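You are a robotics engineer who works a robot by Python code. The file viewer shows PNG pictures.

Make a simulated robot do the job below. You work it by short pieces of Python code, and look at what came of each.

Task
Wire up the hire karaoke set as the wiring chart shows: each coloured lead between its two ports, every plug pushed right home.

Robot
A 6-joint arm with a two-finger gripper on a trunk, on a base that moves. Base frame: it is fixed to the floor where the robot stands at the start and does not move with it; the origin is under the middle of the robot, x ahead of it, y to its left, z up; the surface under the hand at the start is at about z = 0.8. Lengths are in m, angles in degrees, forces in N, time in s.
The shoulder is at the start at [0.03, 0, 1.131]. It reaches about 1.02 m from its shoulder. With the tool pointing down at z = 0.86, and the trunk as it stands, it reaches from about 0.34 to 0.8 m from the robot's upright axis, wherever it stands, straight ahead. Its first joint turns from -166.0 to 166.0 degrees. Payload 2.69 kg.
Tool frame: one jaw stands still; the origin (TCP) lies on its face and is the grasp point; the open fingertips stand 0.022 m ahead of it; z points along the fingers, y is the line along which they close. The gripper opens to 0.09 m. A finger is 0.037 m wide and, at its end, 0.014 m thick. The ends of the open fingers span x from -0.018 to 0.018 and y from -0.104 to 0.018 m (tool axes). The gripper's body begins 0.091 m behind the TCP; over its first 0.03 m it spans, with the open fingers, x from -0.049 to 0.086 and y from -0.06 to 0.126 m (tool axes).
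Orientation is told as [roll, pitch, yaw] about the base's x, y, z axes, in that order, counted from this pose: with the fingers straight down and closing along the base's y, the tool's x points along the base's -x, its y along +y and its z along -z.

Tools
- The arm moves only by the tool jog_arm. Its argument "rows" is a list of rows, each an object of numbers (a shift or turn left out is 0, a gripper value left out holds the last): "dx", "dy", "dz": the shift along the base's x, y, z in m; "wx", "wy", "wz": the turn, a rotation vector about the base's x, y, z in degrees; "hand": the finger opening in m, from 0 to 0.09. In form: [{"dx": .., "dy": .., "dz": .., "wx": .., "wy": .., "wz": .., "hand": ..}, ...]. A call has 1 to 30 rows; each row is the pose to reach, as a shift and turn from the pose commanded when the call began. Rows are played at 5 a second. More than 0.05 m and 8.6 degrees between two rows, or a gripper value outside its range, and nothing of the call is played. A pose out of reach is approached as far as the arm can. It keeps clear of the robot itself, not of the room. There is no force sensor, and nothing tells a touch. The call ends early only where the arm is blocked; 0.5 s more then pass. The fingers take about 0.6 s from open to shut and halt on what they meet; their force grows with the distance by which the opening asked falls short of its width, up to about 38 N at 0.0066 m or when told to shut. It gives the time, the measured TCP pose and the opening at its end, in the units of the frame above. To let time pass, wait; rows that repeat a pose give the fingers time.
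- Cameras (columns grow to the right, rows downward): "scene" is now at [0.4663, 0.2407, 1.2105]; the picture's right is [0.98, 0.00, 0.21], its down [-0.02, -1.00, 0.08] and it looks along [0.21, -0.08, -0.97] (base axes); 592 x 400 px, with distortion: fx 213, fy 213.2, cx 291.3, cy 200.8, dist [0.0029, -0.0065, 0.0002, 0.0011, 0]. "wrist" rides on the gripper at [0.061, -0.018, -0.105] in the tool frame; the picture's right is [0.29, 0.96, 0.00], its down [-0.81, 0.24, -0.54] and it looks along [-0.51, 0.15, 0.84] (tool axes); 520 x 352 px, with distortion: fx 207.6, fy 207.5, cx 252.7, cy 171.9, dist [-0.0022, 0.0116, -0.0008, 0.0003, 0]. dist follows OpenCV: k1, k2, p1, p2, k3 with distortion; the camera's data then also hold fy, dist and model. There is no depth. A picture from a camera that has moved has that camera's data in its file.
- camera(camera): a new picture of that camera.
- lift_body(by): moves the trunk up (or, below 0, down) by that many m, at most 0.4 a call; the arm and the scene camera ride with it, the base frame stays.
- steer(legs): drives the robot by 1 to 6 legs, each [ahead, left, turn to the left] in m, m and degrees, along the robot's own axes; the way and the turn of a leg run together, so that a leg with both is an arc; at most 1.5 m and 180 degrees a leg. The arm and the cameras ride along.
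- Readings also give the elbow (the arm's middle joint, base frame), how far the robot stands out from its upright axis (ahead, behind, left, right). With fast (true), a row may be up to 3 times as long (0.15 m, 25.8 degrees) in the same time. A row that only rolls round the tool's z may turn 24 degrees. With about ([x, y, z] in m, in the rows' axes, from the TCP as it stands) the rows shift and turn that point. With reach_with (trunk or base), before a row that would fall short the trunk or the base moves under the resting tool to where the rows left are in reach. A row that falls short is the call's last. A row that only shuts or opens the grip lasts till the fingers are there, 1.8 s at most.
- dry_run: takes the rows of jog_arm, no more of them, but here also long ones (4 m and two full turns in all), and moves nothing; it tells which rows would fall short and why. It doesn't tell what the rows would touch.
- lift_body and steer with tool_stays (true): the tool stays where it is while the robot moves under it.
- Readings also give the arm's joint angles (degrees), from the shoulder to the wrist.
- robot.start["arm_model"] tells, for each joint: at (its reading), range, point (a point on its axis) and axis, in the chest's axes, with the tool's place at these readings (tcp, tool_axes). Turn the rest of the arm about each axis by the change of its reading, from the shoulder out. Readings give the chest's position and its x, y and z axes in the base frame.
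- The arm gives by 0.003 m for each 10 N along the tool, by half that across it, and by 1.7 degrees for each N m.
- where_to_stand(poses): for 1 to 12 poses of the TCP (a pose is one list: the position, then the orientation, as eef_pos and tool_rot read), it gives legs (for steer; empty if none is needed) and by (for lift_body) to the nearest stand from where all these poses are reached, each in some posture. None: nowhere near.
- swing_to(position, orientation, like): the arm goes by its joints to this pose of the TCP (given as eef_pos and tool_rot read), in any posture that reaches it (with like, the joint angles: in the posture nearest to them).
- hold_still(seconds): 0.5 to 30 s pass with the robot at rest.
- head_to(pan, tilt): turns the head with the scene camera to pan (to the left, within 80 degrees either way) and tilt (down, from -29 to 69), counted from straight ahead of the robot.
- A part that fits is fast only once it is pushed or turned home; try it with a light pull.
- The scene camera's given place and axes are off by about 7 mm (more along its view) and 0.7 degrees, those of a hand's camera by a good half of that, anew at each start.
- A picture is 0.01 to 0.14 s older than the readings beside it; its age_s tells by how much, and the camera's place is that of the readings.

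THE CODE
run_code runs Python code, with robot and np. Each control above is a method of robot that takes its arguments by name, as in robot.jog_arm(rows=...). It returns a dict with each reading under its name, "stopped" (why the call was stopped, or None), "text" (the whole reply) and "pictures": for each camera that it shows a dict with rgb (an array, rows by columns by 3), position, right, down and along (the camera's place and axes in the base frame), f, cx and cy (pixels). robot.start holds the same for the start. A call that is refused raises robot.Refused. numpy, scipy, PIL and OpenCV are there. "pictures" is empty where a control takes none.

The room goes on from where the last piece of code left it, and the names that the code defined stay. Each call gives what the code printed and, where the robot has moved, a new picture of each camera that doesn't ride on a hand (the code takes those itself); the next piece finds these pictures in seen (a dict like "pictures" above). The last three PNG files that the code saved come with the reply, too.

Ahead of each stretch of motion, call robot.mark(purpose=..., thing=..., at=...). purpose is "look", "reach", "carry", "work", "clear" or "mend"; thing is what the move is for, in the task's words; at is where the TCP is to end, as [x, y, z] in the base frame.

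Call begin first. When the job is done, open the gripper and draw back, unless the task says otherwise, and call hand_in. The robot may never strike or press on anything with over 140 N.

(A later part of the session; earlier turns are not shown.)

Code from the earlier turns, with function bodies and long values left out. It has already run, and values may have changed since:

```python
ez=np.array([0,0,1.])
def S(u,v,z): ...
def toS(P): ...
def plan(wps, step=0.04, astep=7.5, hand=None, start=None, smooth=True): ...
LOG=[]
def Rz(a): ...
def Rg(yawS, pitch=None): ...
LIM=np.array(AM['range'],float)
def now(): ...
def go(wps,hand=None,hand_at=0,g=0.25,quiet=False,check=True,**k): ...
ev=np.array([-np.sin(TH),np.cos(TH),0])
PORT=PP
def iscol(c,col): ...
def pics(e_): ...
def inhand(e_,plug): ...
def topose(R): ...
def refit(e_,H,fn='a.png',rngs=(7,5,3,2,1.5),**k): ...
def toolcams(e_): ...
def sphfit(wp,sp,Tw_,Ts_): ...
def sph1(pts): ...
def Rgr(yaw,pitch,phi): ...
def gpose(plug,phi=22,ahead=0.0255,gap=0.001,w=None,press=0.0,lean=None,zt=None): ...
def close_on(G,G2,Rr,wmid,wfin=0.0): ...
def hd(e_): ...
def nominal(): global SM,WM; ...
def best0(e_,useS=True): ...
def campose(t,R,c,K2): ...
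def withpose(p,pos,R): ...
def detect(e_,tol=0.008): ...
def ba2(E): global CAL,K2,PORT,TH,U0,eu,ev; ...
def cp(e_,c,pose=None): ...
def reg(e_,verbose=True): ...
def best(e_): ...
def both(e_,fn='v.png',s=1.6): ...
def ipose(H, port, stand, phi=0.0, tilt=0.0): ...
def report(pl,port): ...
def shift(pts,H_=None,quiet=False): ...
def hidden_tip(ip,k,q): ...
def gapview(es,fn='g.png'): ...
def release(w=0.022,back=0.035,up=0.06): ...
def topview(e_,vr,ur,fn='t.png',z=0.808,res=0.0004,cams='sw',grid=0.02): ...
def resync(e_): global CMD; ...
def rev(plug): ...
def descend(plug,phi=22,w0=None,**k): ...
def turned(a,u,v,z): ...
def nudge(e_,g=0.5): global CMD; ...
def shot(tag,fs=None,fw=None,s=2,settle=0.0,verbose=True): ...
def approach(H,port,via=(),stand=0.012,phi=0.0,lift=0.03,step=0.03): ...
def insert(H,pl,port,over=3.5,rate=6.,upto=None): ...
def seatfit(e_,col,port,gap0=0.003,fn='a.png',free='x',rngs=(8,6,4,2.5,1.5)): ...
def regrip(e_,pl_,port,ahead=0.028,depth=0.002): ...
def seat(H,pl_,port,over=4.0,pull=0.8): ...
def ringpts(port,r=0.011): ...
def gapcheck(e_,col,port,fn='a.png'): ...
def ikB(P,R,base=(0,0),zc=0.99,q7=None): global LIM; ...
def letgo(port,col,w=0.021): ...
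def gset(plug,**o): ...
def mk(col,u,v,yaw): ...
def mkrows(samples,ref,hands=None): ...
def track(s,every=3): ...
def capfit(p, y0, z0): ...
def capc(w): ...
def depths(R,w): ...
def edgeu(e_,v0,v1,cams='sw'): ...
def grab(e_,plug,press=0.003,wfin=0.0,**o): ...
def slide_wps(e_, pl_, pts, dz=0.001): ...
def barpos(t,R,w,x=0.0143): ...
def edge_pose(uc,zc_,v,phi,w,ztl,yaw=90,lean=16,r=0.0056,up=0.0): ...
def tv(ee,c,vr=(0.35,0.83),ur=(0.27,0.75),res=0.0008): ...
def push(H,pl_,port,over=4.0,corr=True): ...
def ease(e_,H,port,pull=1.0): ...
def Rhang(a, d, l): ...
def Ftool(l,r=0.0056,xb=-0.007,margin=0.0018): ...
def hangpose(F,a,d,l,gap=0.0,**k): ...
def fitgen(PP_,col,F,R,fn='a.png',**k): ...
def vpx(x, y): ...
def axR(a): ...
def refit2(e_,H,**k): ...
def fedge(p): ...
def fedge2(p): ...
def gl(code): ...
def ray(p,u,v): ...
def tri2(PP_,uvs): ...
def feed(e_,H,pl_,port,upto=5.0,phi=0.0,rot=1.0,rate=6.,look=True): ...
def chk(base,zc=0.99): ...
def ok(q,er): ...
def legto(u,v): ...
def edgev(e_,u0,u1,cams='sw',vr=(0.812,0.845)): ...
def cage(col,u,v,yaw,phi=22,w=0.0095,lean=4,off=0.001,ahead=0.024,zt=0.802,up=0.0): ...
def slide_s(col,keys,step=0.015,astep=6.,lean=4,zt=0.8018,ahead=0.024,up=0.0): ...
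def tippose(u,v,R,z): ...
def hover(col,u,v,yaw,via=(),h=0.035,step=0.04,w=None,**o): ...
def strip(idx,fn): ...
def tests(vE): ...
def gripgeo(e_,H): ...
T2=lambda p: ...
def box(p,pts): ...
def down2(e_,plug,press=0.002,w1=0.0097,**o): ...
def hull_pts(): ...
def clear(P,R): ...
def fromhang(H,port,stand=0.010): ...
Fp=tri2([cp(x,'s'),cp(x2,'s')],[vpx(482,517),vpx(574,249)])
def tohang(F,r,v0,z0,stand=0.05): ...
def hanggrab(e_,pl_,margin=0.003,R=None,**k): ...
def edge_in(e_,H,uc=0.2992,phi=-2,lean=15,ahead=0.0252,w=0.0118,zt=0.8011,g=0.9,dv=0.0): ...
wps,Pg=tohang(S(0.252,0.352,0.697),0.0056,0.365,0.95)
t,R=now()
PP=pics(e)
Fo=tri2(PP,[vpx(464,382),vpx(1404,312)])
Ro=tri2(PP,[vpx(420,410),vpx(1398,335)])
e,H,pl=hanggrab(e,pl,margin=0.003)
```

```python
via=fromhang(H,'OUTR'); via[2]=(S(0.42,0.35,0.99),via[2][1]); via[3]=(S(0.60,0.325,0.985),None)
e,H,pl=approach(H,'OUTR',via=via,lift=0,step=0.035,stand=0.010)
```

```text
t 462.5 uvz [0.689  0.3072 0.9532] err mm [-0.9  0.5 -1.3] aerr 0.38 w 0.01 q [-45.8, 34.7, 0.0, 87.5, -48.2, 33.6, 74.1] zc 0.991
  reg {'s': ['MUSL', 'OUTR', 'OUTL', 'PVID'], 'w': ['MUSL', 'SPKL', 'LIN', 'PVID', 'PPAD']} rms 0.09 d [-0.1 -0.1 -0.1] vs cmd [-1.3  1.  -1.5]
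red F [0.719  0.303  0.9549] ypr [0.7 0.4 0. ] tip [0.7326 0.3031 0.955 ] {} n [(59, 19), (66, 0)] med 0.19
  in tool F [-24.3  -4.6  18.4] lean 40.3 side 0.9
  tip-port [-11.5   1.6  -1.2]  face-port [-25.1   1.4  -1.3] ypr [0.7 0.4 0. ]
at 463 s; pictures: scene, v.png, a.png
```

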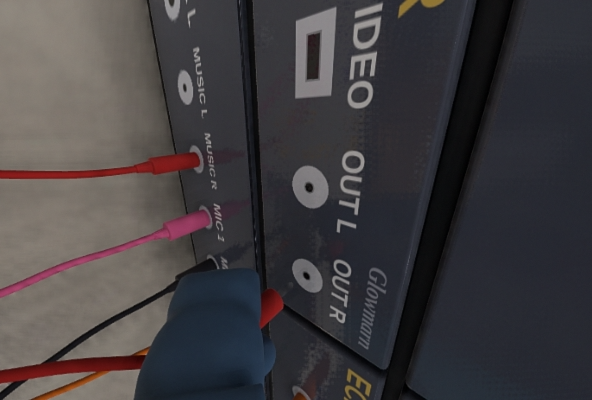

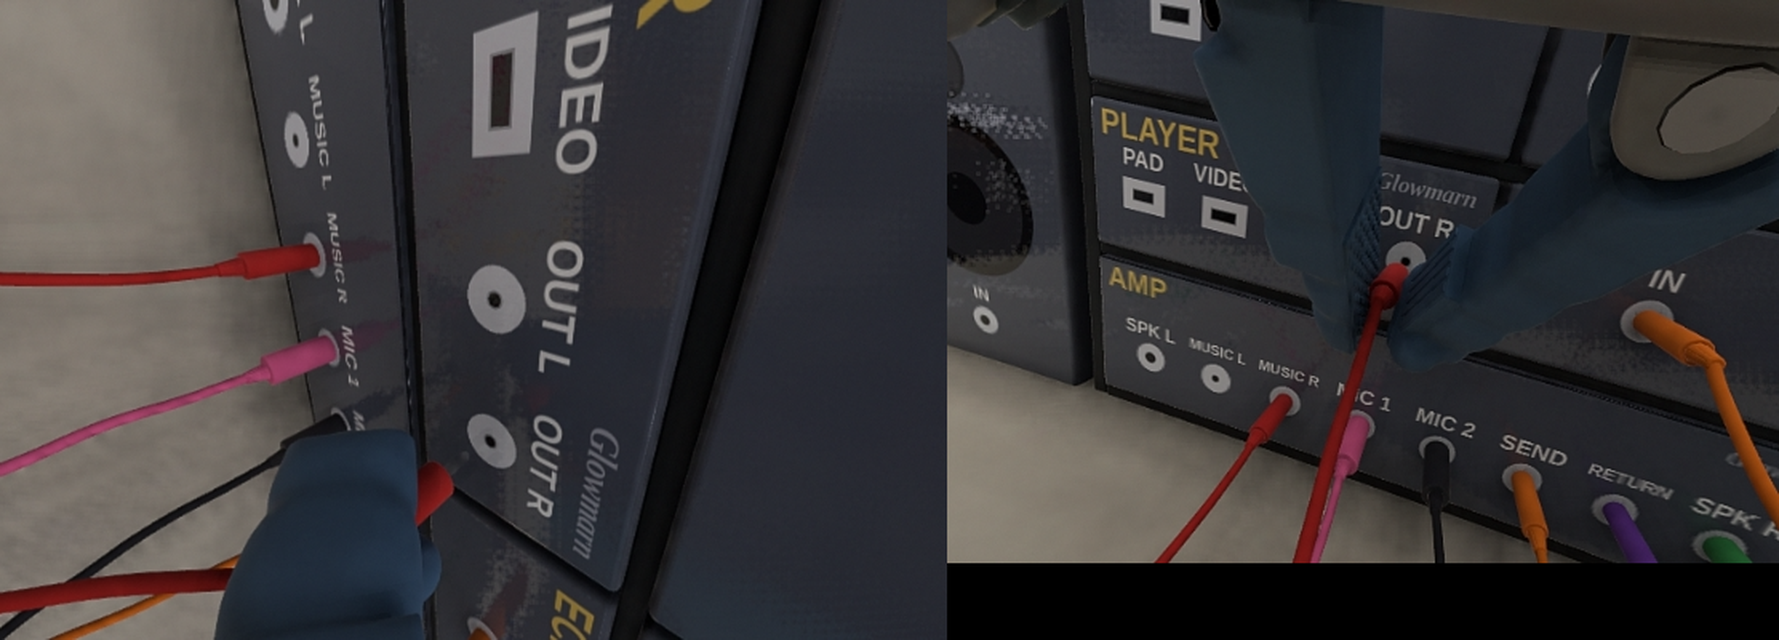

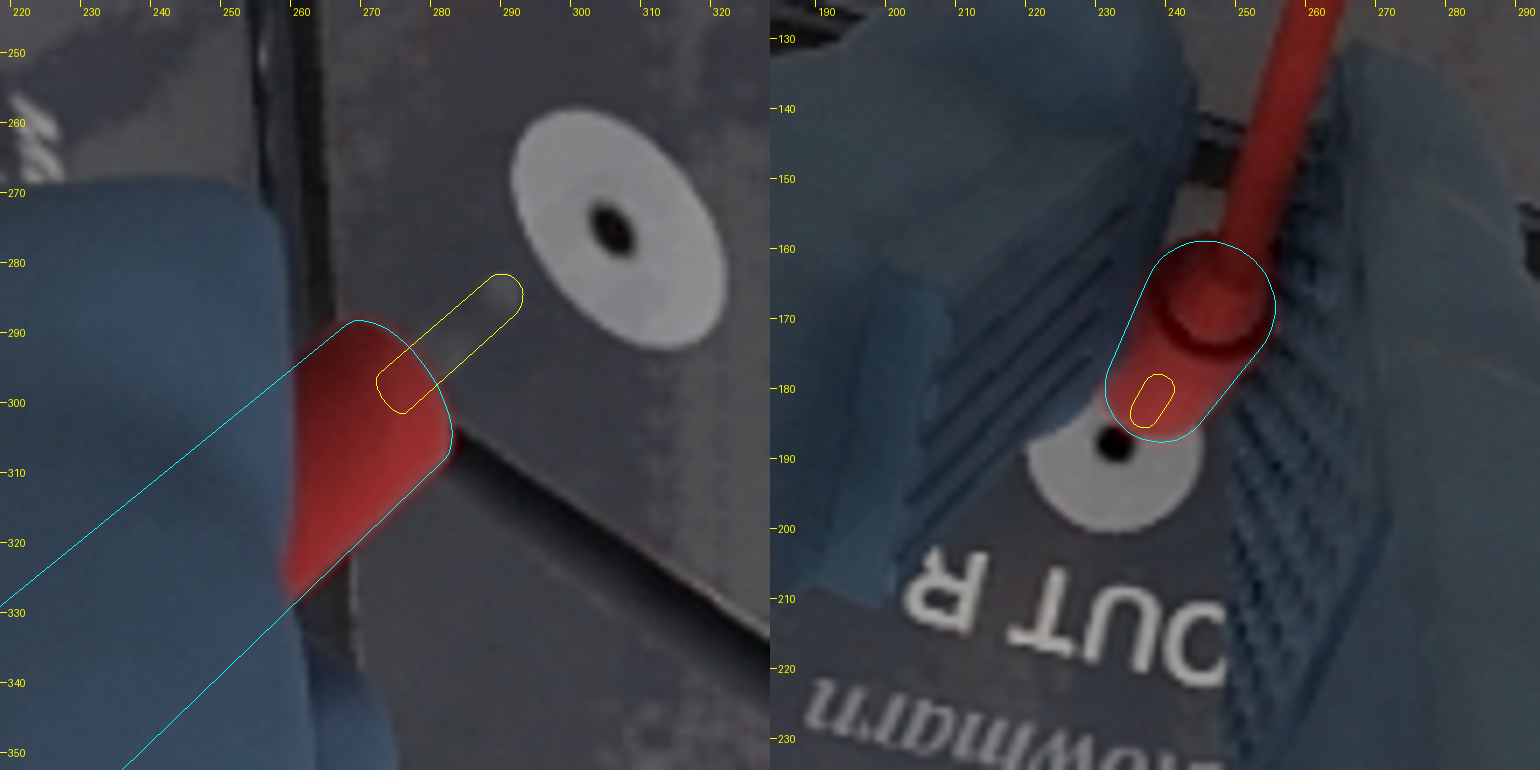

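```python
pl['tip']=pl['tip']+ez*0.0007+ev*0.0003
e,H,pl=feed(e,H,pl,'OUTR',upto=4.5,rot=0.5)
```

```text
t 463.9 uvz [0.7036 0.3065 0.9554] err mm [-2.3  1.4  0.2] aerr 0.13 w 0.01 q [-44.6, 36.1, 0.0, 84.7, -45.9, 33.8, 71.2] zc 0.991
  reg {'s': ['MUSL', 'OUTL'], 'w': ['MUSL', 'SPKL', 'PVID', 'PPAD']} rms 0.10 d [-0.1  0.   0.4] vs cmd [-1.9  1.5 -0.2]
red F [0.7346 0.302  0.9568] ypr [0.7 0.  0. ] tip [0.7482 0.3021 0.9568] {} n [(60, 0), (66, 0)] med 0.26
  in tool F [-24.4  -4.4  18.6] lean 40.5 side 1.1
  tip-port [4.1 0.6 0.6]  face-port [-9.5  0.4  0.5] ypr [0.7 0.  0. ]
at 464 s; pictures: scene, a.png
```

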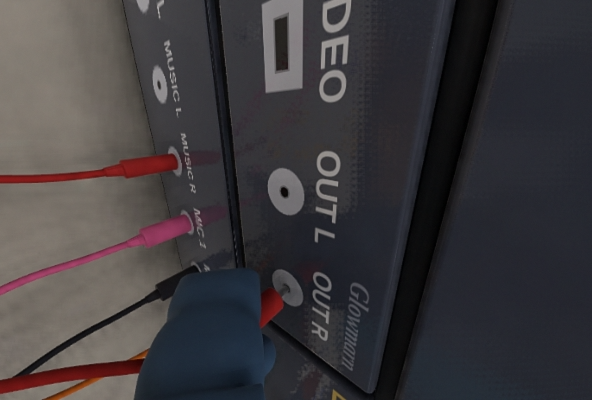

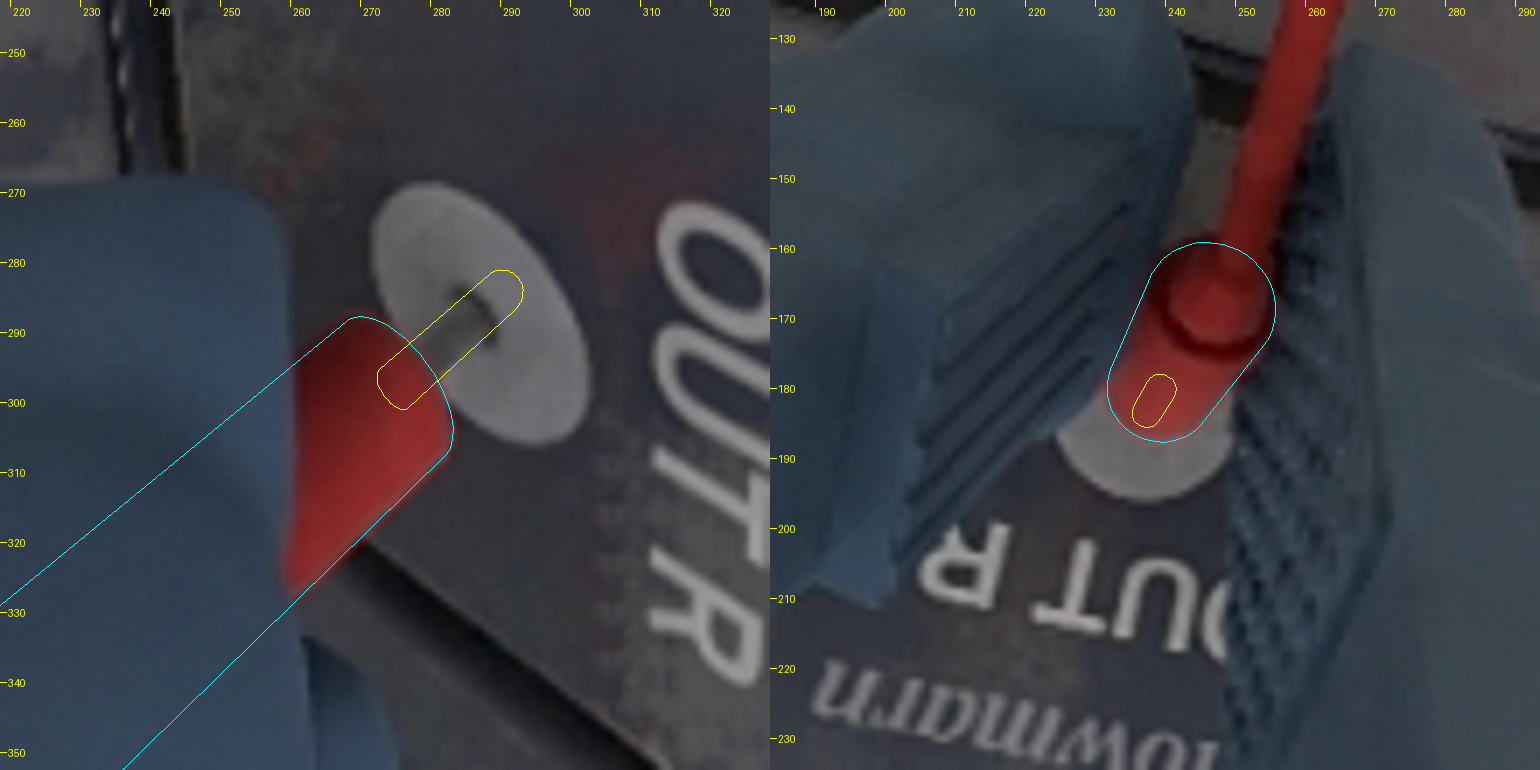

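```python
e,H,pl=push(H,pl,'OUTR',over=3.5)
if (toS(pl['F'])-toS(PORT['OUTR']))[0]>-0.0008: e,H,pl=ease(e,H,'OUTR',pull=1.5)
```

```text
t 465.2 uvz [0.7135 0.3073 0.9537] err mm [-5.4  2.4 -1.2] aerr 0.36 w 0.01 q [-44.0, 37.2, 0.0, 82.9, -44.8, 33.8, 69.4] zc 0.9895
  reg {'s': ['MUSL', 'OUTL'], 'w': ['MUSL', 'SPKL', 'PVID', 'PPAD']} rms 0.10 d [-0.3 -0.4  0.8] vs cmd [-5.6  1.7  0.1]
red F [0.7438 0.3021 0.9565] ypr [ 1.2 -0.7  0. ] tip [0.7574 0.3023 0.9564] {} n [(59, 0), (65, 0)] med 0.25
  in tool F [-24.1  -4.3  18.6] lean 41.4 side 1.4
  tip-port [13.3  0.8  0.2]  face-port [-0.3  0.5  0.3] ypr [ 1.2 -0.7  0. ]
t 465.8 uvz [0.7135 0.3071 0.9537] err mm [ 1.6  2.2 -1.2] aerr 0.42 w 0.01 q [-44.1, 36.7, 0.0, 83.5, -45.3, 33.4, 69.9] zc 0.9906
  reg {'s': ['MUSL', 'OUTL'], 'w': ['MUSL', 'SPKL', 'PVID', 'PPAD']} rms 0.10 d [ 0.2 -0.3  0.9] vs cmd [1.6 1.5 0.1]
red F [0.7439 0.302  0.9565] ypr [ 1.3 -1.   0. ] tip [0.7575 0.3023 0.9563] {} n [(58, 0), (62, 0)] med 0.20
  in tool F [-24.1  -4.3  18.7] lean 41.7 side 1.3
  tip-port [13.4  0.7  0.1]  face-port [-0.2  0.4  0.3] ypr [ 1.3 -1.   0. ]
at 466 s; pictures: scene, a.png
```

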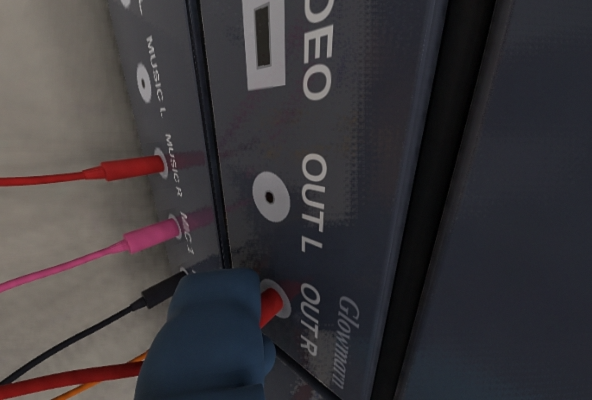

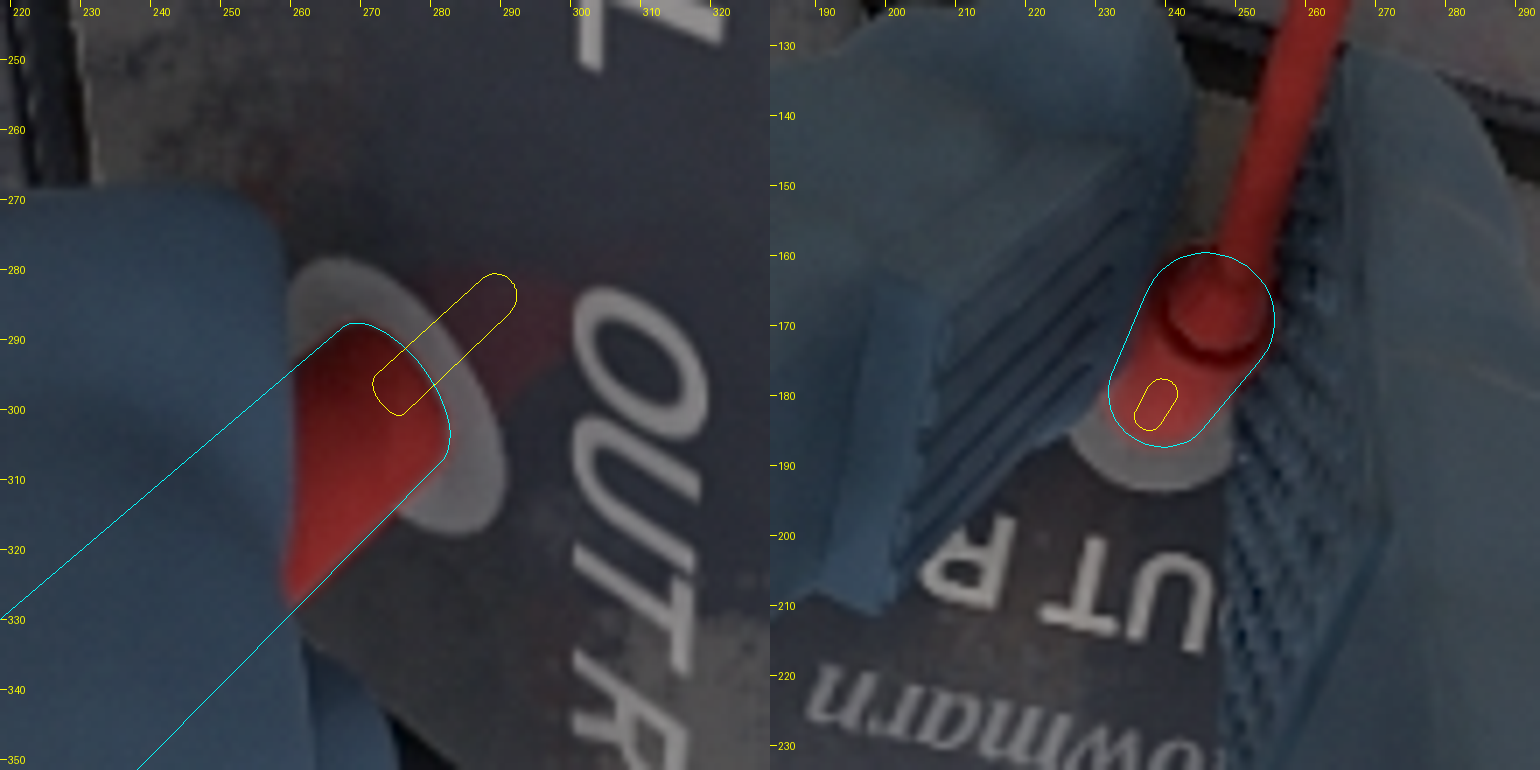

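```python
wps,Pg=tohang(Fp,0.0073,0.33,0.99); wps[1]=(S(0.42,0.30,1.02),wps[1][1])
track(plan(wps),4)
letgo('OUTR','red',0.018)
t,R=now()
robot.mark(purpose='reach',thing='pink lead, hanging plug',at=Pg.tolist())
go([(t+S(-0.025,0.003,0.035),R)]+wps,hand=0.024,hand_at=0.3,g=0)
e=shot('pink2 prehang',settle=0.5); both(e)
pl=fitgen(pics(e),'pink',Fp,axR(-ez),rngs=(8,5,3,2,1.5),prior=(0.005,6.))
```

```text
0 [0.695 0.306 0.968] [-45.  34.   0.  86. -46.  35.  69.] 0.0
4 [0.581 0.313 1.038] [-54.  20.   0.  99. -49.  40.  58.] 0.0
8 [0.494 0.306 1.028] [-61.  12.   0. 112. -57.  43.  43.] 0.0
12 [0.411 0.297 1.012] [-71.   7.   0. 122. -62.  46.  28.] 0.0
16 [0.341 0.279 0.963] [-80.   7.   0. 133. -68.  50.  18.] 0.0
20 [0.272 0.261 0.913] [-92.  11.   0. 141. -72.  53.   7.] 0.0
24 [0.224 0.252 0.834] [-101.   24.    0.  144.  -77.   52.   -1.] 0.0
27 [0.214 0.252 0.769] [-103.   36.    0.  143.  -83.   50.   -2.] 0.0
t 473.1 uvz [0.2131 0.2526 0.7691] err mm [-0.4  0.5 -0.1] aerr 0.13 w 0.024 q [-102.5, 36.0, 0.0, 142.4, -83.4, 50.3, -1.8] zc 0.9901
  reg {'s': [], 'w': []} rms 0.00 d [0. 0. 0.] vs cmd [-0.4  1.1 -0.2]
pink F [0.2503 0.2648 0.6924] axis [-0.006  0.002 -1.   ]
at 473 s; pictures: scene, v.png, a.png
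```

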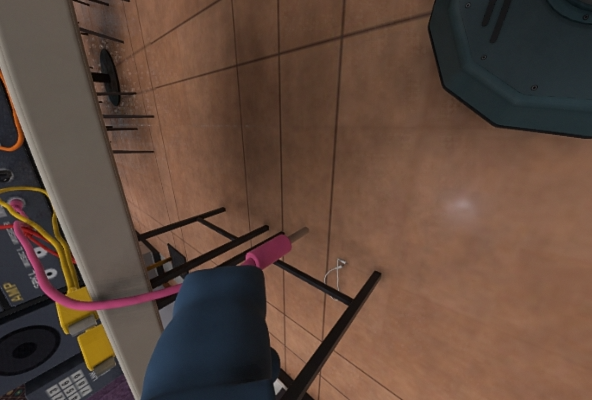

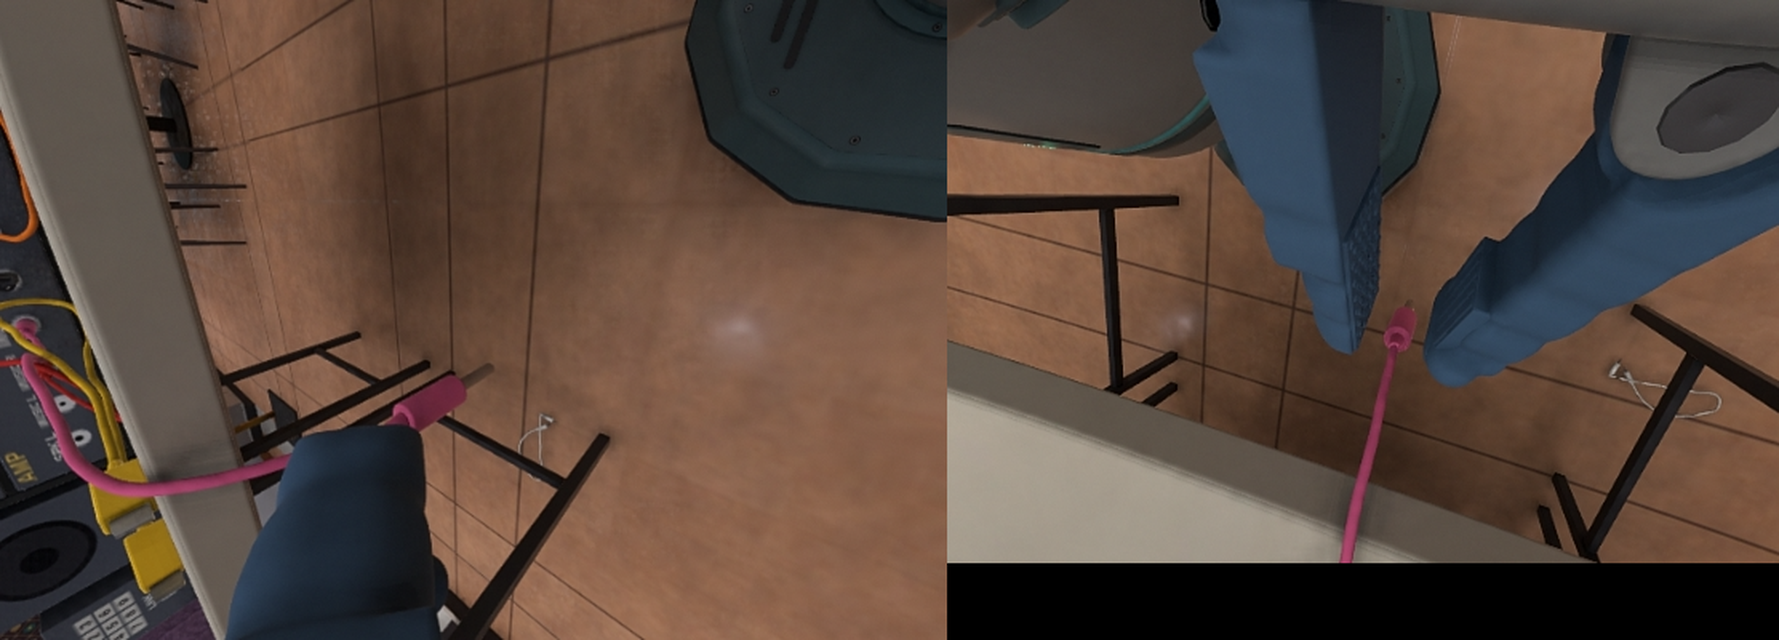

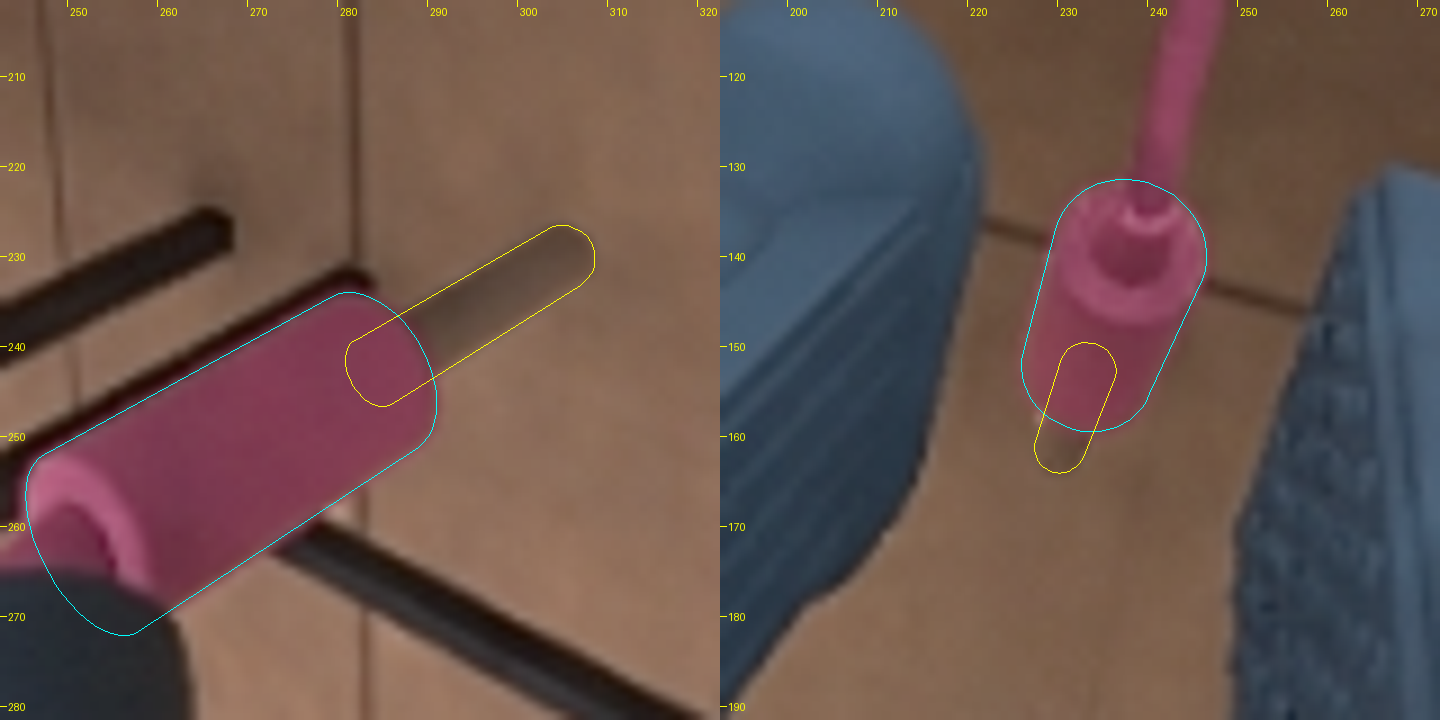

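```python
e,H,pl=hanggrab(e,pl,margin=0.003); both(e)
via=fromhang(H,'MICA'); via[2]=(S(0.42,0.275,1.07),via[2][1]); via[3]=(S(0.58,0.255,1.10),None); P,Ri=ipose(H,'MICA',0.012)
track(plan([(a,Ri if b is None else b) for a,b in via]+[(P,Ri)],step=0.035),4); print(clear(*ipose(H,'MICA',-0.03)))
```

```text
t 475.5 uvz [0.2502 0.2562 0.721 ] err mm [-1.5 -0.9 -2. ] aerr 0.43 w 0.0132 q [-95.7, 44.4, 0.0, 140.1, -95.3, 50.0, 5.7] zc 0.9901
  reg {'s': [], 'w': []} rms 0.00 d [0. 0. 0.] vs cmd [-1.5 -0.5 -1.6]
pink F [0.249  0.2626 0.6927] axis [-0.013 -0.019 -1.   ]
  in tool F [-22.6  -6.2  17.6] lean 39.6 side 0.8
   w 13.2  cap gap 1.6 at x -7.4 s -19.8 angle 1  q [-7.4 -6.5  5. ]  tips z 0.6956 0.6993
   ahead of finger 2.0
0 [0.247 0.257 0.741] [-96.  41.   0. 141. -93.  50.   3.] 0.0
4 [0.236 0.257 0.855] [-98.  21.   0. 143. -76.  52.  -1.] 0.0
8 [0.283 0.262 0.936] [-89.   8.   0. 139. -69.  53.   6.] 0.0
12 [0.355 0.269 1.007] [-77.   2.   0. 130. -63.  50.  13.] 0.0
16 [0.426 0.274 1.07 ] [-67.   2.   0. 119. -55.  48.  22.] 0.0
20 [0.488 0.267 1.083] [-59.   6.   0. 111. -49.  46.  39.] 0.0
24 [0.55  0.259 1.094] [-51.  10.   0. 103. -41.  45.  55.] 0.0
28 [0.641 0.246 1.066] [-43.  20.   0.  93. -37.  40.  60.] 0.0
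30 [0.674 0.241 1.048] [-41.  24.   0.  90. -36.  38.  58.] 0.0
('stack', np.float64(0.04), 'minz 1.064')
at 476 s; pictures: scene, a.png, v.png
```

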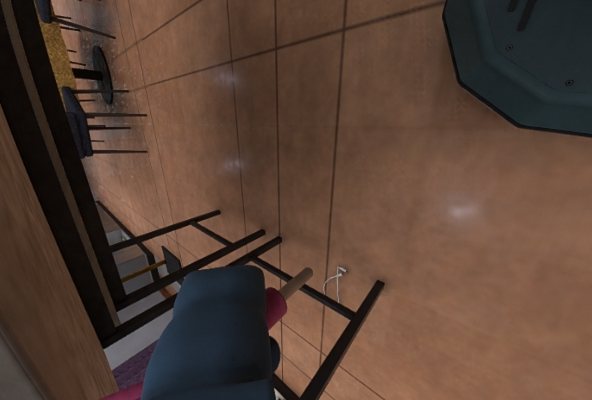

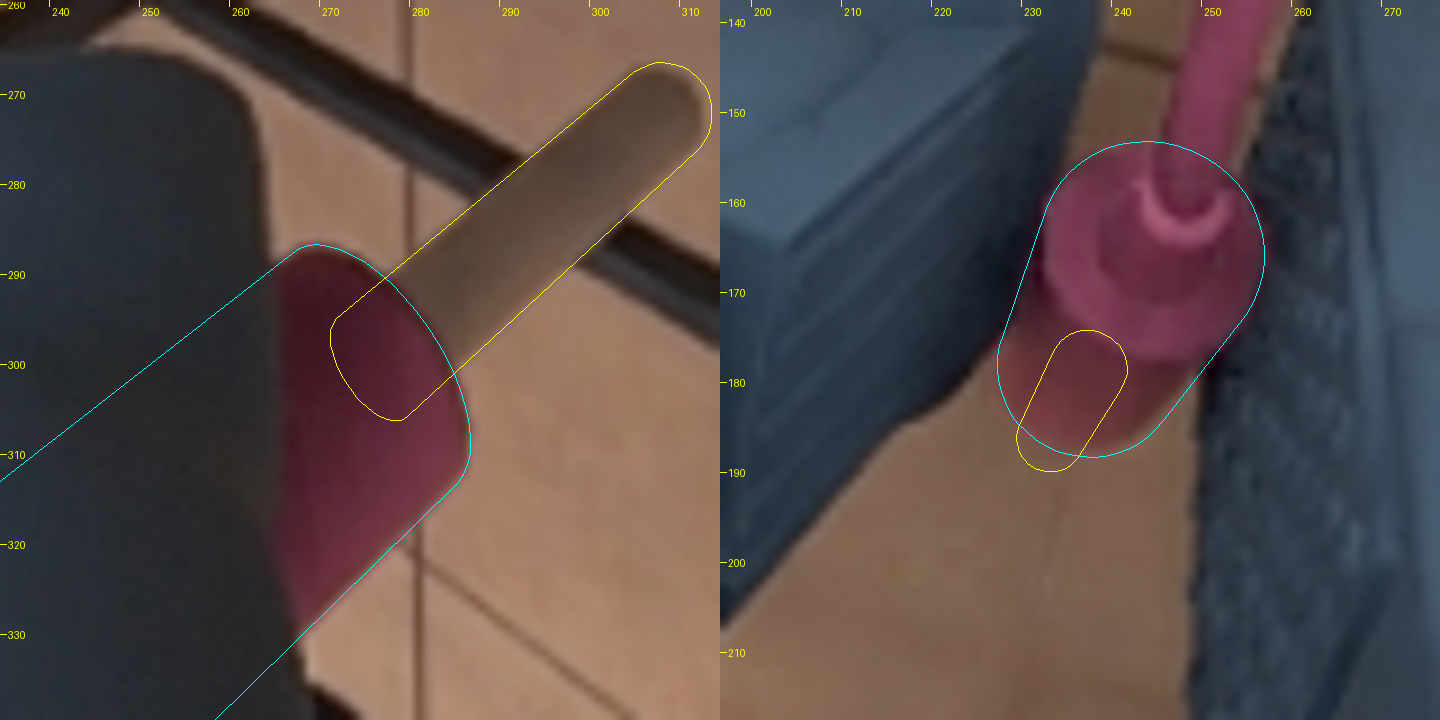

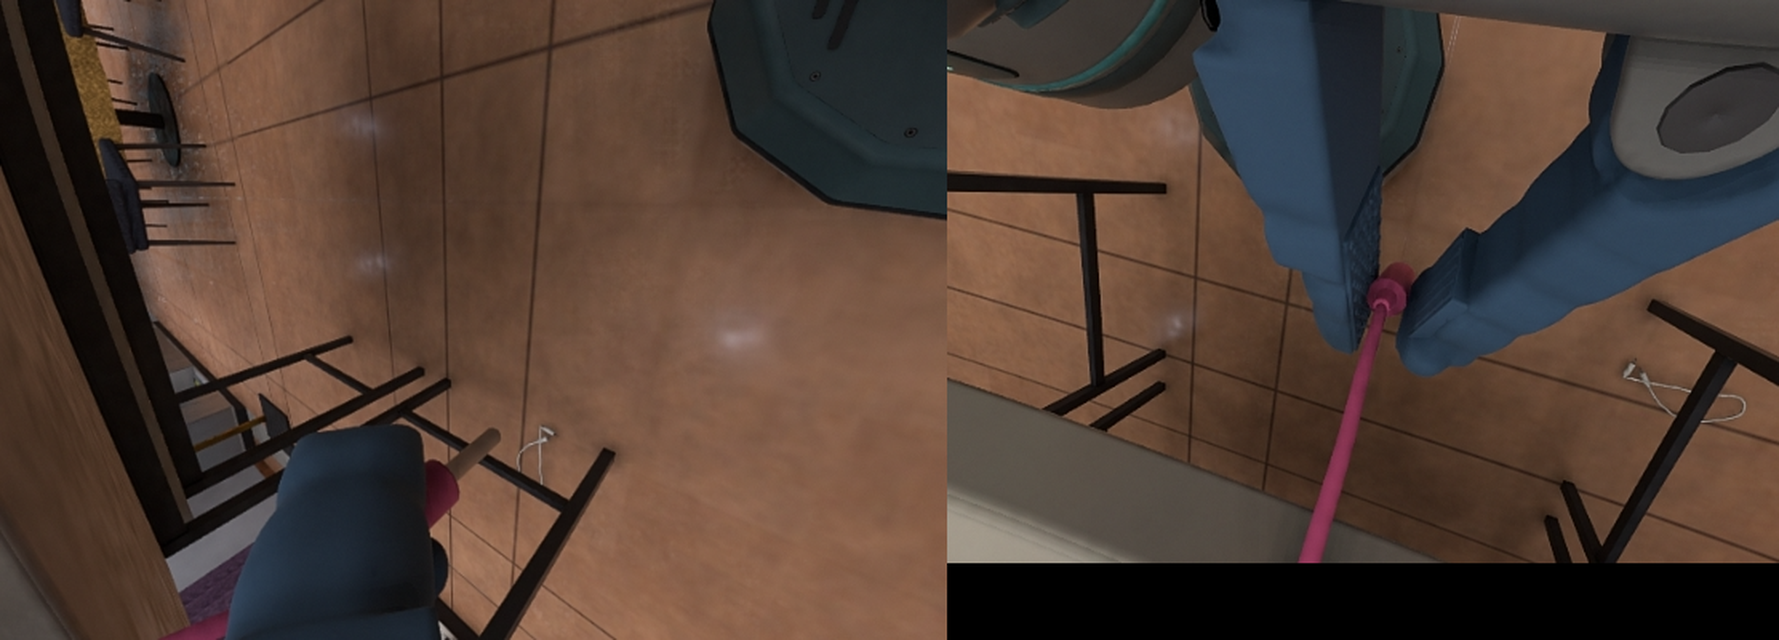

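```python
e,H,pl=approach(H,'MICA',via=via,lift=0,step=0.035,stand=0.012)
```

```text
t 482.9 uvz [0.6751 0.2378 1.0499] err mm [ 1.6 -3.   1.6] aerr 0.52 w 0.0132 q [-41.1, 22.8, 0.0, 91.0, -37.2, 37.9, 58.9] zc 0.9907
  reg {'s': ['MUSL', 'OUTL', 'MICA'], 'w': ['MUSL', 'SPKL', 'OUTL', 'PVID', 'PPAD', 'SVID']} rms 0.14 d [ 0.5 -0.2  0.2] vs cmd [ 1.2 -2.8  1.6]
pink F [0.7037 0.231  1.0504] ypr [-0.8 -0.6  0. ] tip [0.7337 0.2306 1.0501] {} n [(52, 44), (71, 6)] med 0.17
  in tool F [-22.6  -6.6  18.2] lean 40.4 side 0.2
  tip-port [-10.5  -3.6   1. ]  face-port [-40.5  -3.2   1.3] ypr [-0.8 -0.6  0. ]
at 483 s; pictures: scene, v.png, a.png
```

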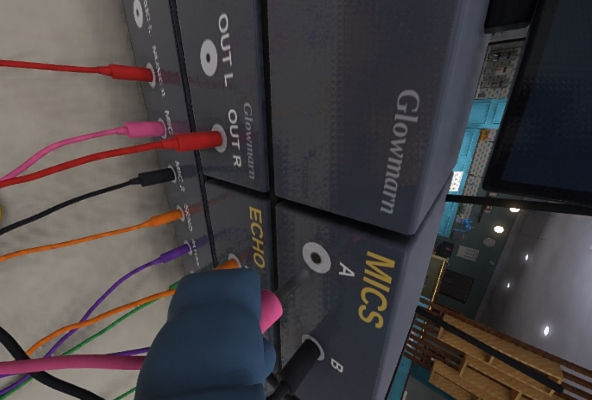

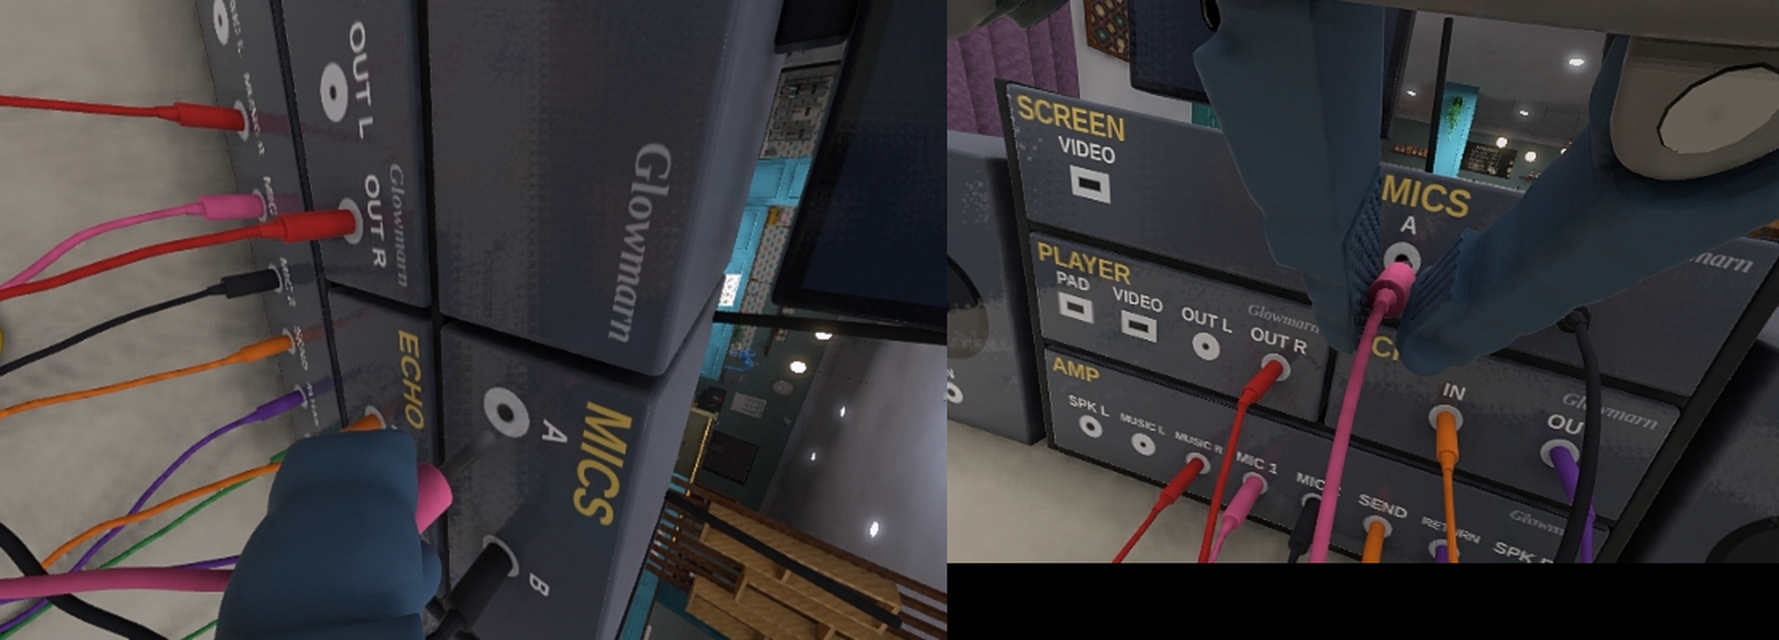

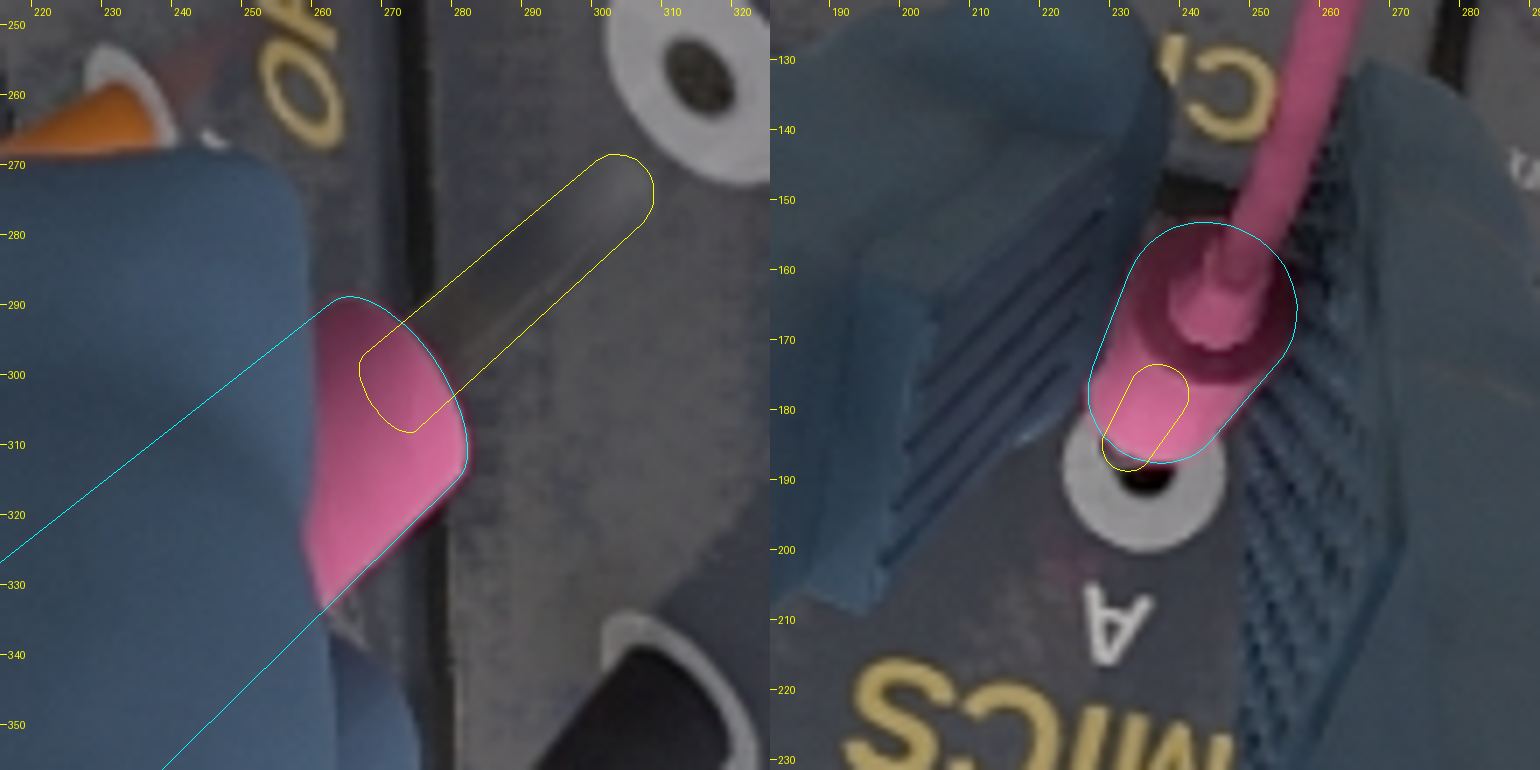

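```python
pl['tip']=pl['tip']+ev*0.0006
e,H,pl=feed(e,H,pl,'MICA',upto=23,rot=0.6)
```

```text
t 484.8 uvz [0.7039 0.242  1.0482] err mm [-3.1 -1.4  1.2] aerr 0.83 w 0.0132 q [-39.7, 26.8, 0.0, 85.1, -35.1, 38.6, 55.3] zc 0.9908
  reg {'s': ['OUTL'], 'w': ['MUSL', 'SPKL', 'OUTL', 'PVID', 'PPAD', 'SVID']} rms 0.06 d [-0.  -0.2 -0.1] vs cmd [-3.4 -1.4  1.3]
pink F [0.7325 0.2349 1.0493] ypr [-0.8  0.9  0. ] tip [0.7625 0.2345 1.0497] {} n [(53, 0), (78, 0)] med 0.20
  in tool F [-22.8  -6.6  17.9] lean 39.0 side 0.1
  tip-port [18.3  0.3  0.6]  face-port [-11.7   0.7   0.1] ypr [-0.8  0.9  0. ]
at 485 s; pictures: scene, a.png
```

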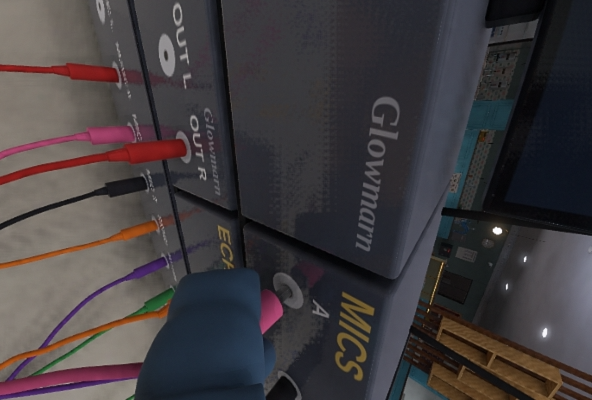

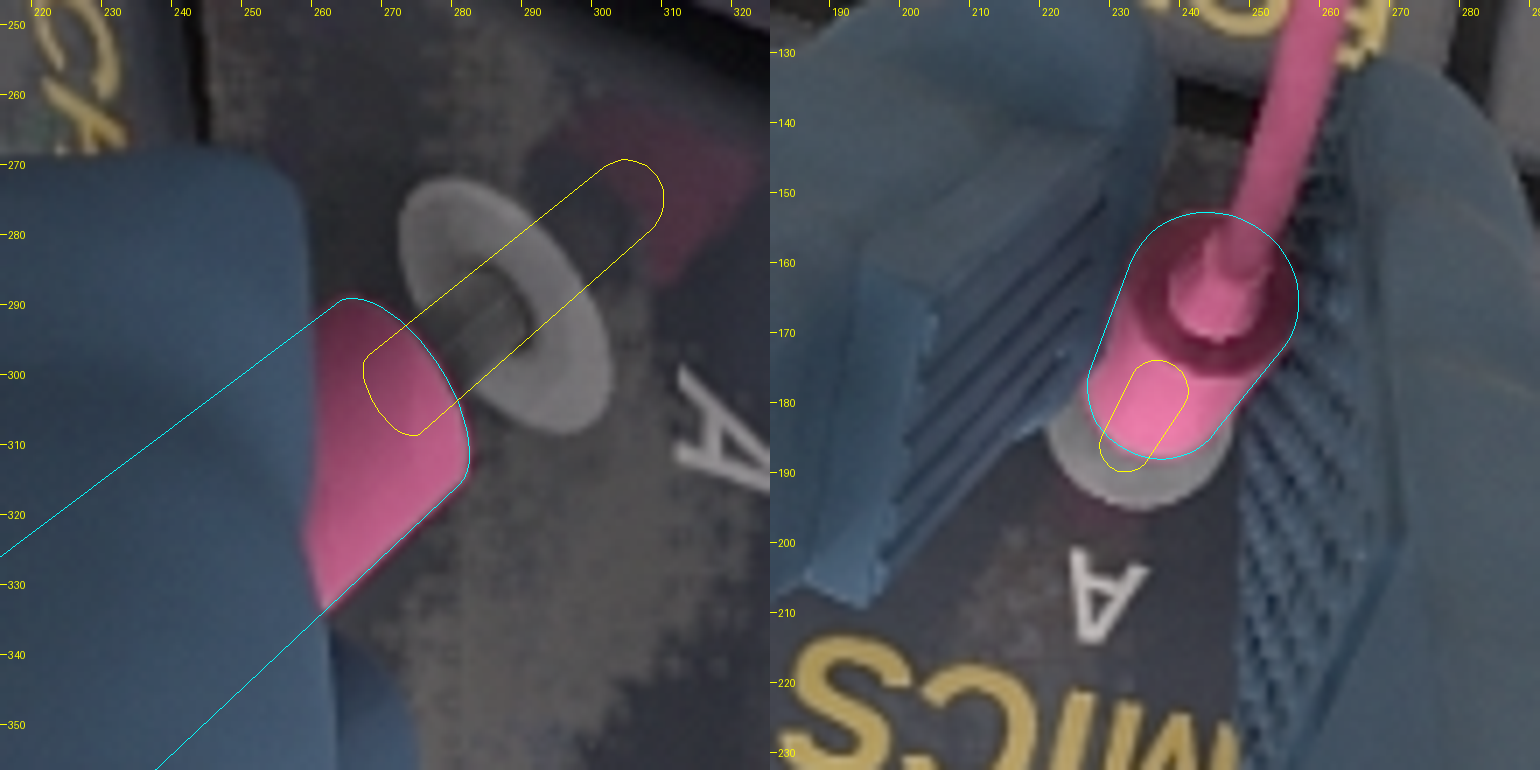

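```python
e,H,pl=push(H,pl,'MICA',over=2.5)
if (toS(pl['F'])-toS(PORT['MICA']))[0]>-0.0008: e,H,pl=ease(e,H,'MICA',pull=2.0)
```

```text
t 486.4 uvz [0.7149 0.2415 1.048 ] err mm [-6.2 -1.4  1.1] aerr 0.47 w 0.0132 q [-39.0, 28.2, 0.0, 83.0, -33.9, 38.6, 53.6] zc 0.9919
  reg {'s': ['OUTL'], 'w': ['MUSL', 'SPKL', 'OUTL', 'PVID', 'PPAD', 'SVID']} rms 0.10 d [ 0.7 -0.7 -0.2] vs cmd [-5.7 -1.4  0.9]
pink F [0.7441 0.2345 1.0488] ypr [-0.8  0.8  0. ] tip [0.7741 0.2341 1.0492] {} n [(53, 0), (78, 0)] med 0.17
  in tool F [-22.7  -6.7  17.8] lean 39.0 side -0.0
  tip-port [30.  -0.1  0.1]  face-port [ 0.   0.3 -0.4] ypr [-0.8  0.8  0. ]
t 486.9 uvz [0.7149 0.2413 1.0478] err mm [ 1.5 -1.6  0.9] aerr 0.46 w 0.0132 q [-39.1, 27.7, 0.0, 83.8, -34.5, 37.9, 54.2] zc 0.991
  reg {'s': ['OUTL'], 'w': ['MUSL', 'SPKL', 'OUTL', 'PVID', 'PPAD', 'SVID']} rms 0.05 d [ 0.1  0.1 -0.1] vs cmd [ 1.8 -1.5  1.1]
pink F [0.744  0.2345 1.0491] ypr [-0.5  1.2  0. ] tip [0.774  0.2342 1.0497] {} n [(54, 0), (79, 0)] med 0.17
  in tool F [-22.7  -6.7  17.8] lean 39.1 side -0.0
  tip-port [29.9  0.1  0.6]  face-port [-0.1  0.3 -0. ] ypr [-0.5  1.2  0. ]
at 487 s; pictures: scene, a.png
```

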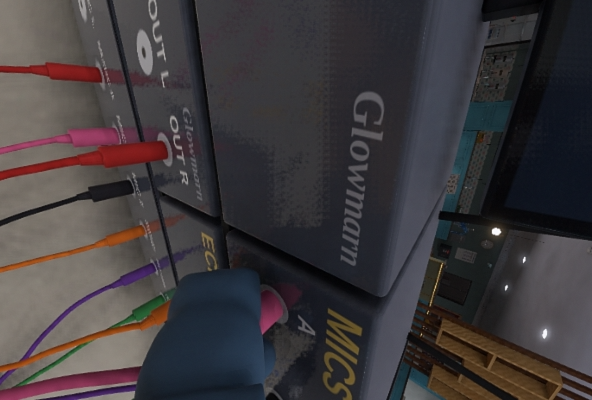

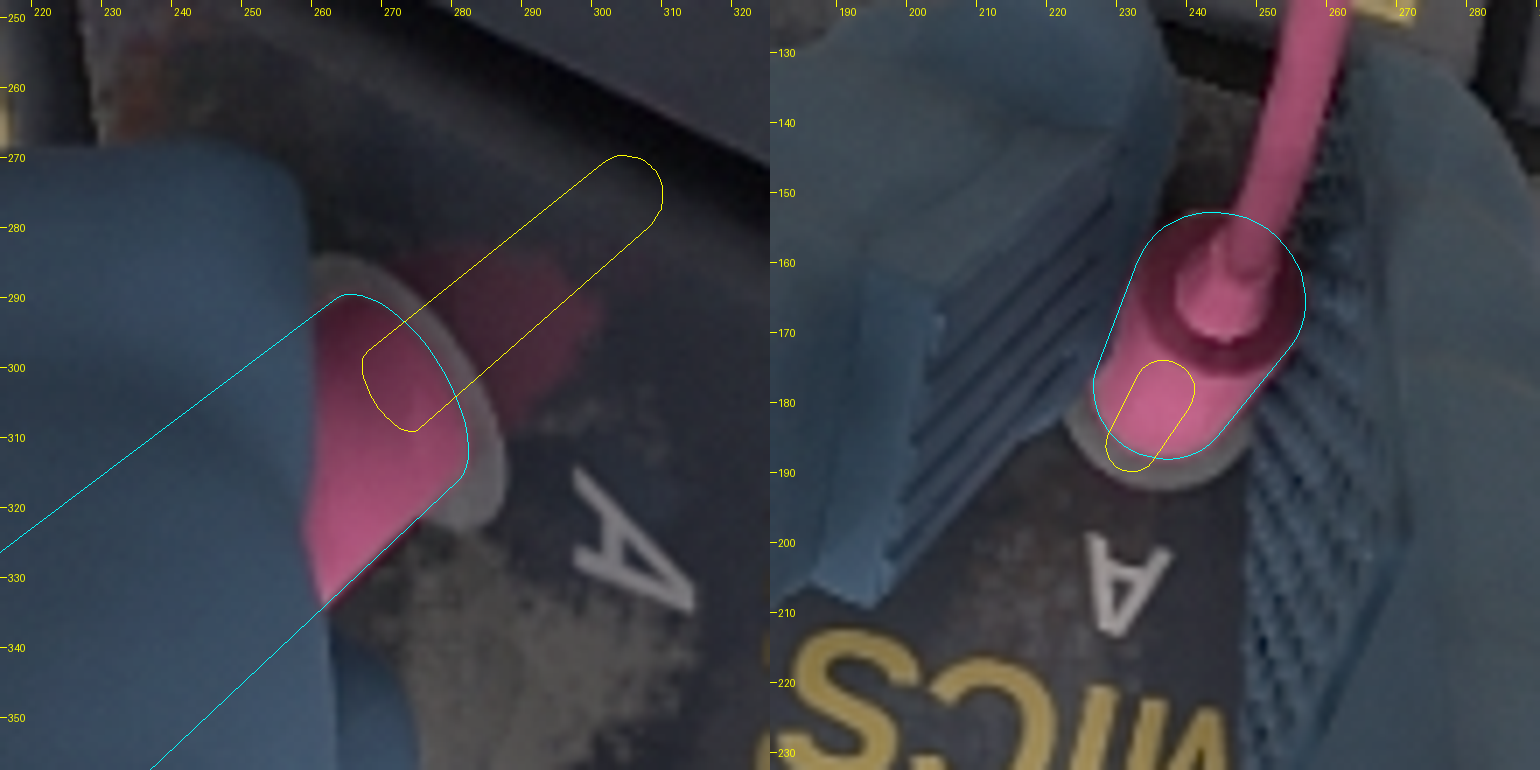

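```python
both(LOG[0],'a.png'); both(LOG[4],'b.png'); both(LOG[74],'c.png')
print(LIM); am=robot.start['arm_model']; print(am)
```

```text
[[-164.  164.]
 [ -84.  118.]
 [   0.    0.]
 [   2.  147.]
 [-164.  164.]
 [-115.  115.]
 [-172.  172.]]
{'at': [-17.85, 6.57, 0.0, 112.14, -0.03, 61.24, 17.86], 'range': [[-164.0, 164.0], [-84.0, 118.0], [0.0, 0.0], [2.0, 147.0], [-164.0, 164.0], [-115.0, 115.0], [-172.0, 172.0]], 'point': [[0.028, -0.0005, -0.1724], [0.0277, -0.0006, 0.0007], [0.0407, 0.0036, 0.1216], [0.1084, 0.0255, 0.3993], [0.2265, 0.0635, 0.3767], [0.4393, 0.132, 0.2549], [0.4396, 0.132, 0.1849]], 'axis': [[0.0021, 0.0005, -1.0], [-0.3065, 0.9519, -0.0001], [0.0, 0.0, 0.0], [-0.3065, 0.9519, -0.0001], [0.8359, 0.2691, -0.4784], [-0.3068, 0.9518, -0.0006], [0.0032, 0.0004, -1.0]], 'slides': [False, False, False, False, False, False, False], 'tcp': [0.4401, 0.1321, 0.0169], 'tool_axes': [[-1.0, 0.0, -0.0032], [0.0, 1.0, 0.0004], [0.0032, 0.0004, -1.0]]}
at 487 s; pictures: a.png, b.png, c.png
```

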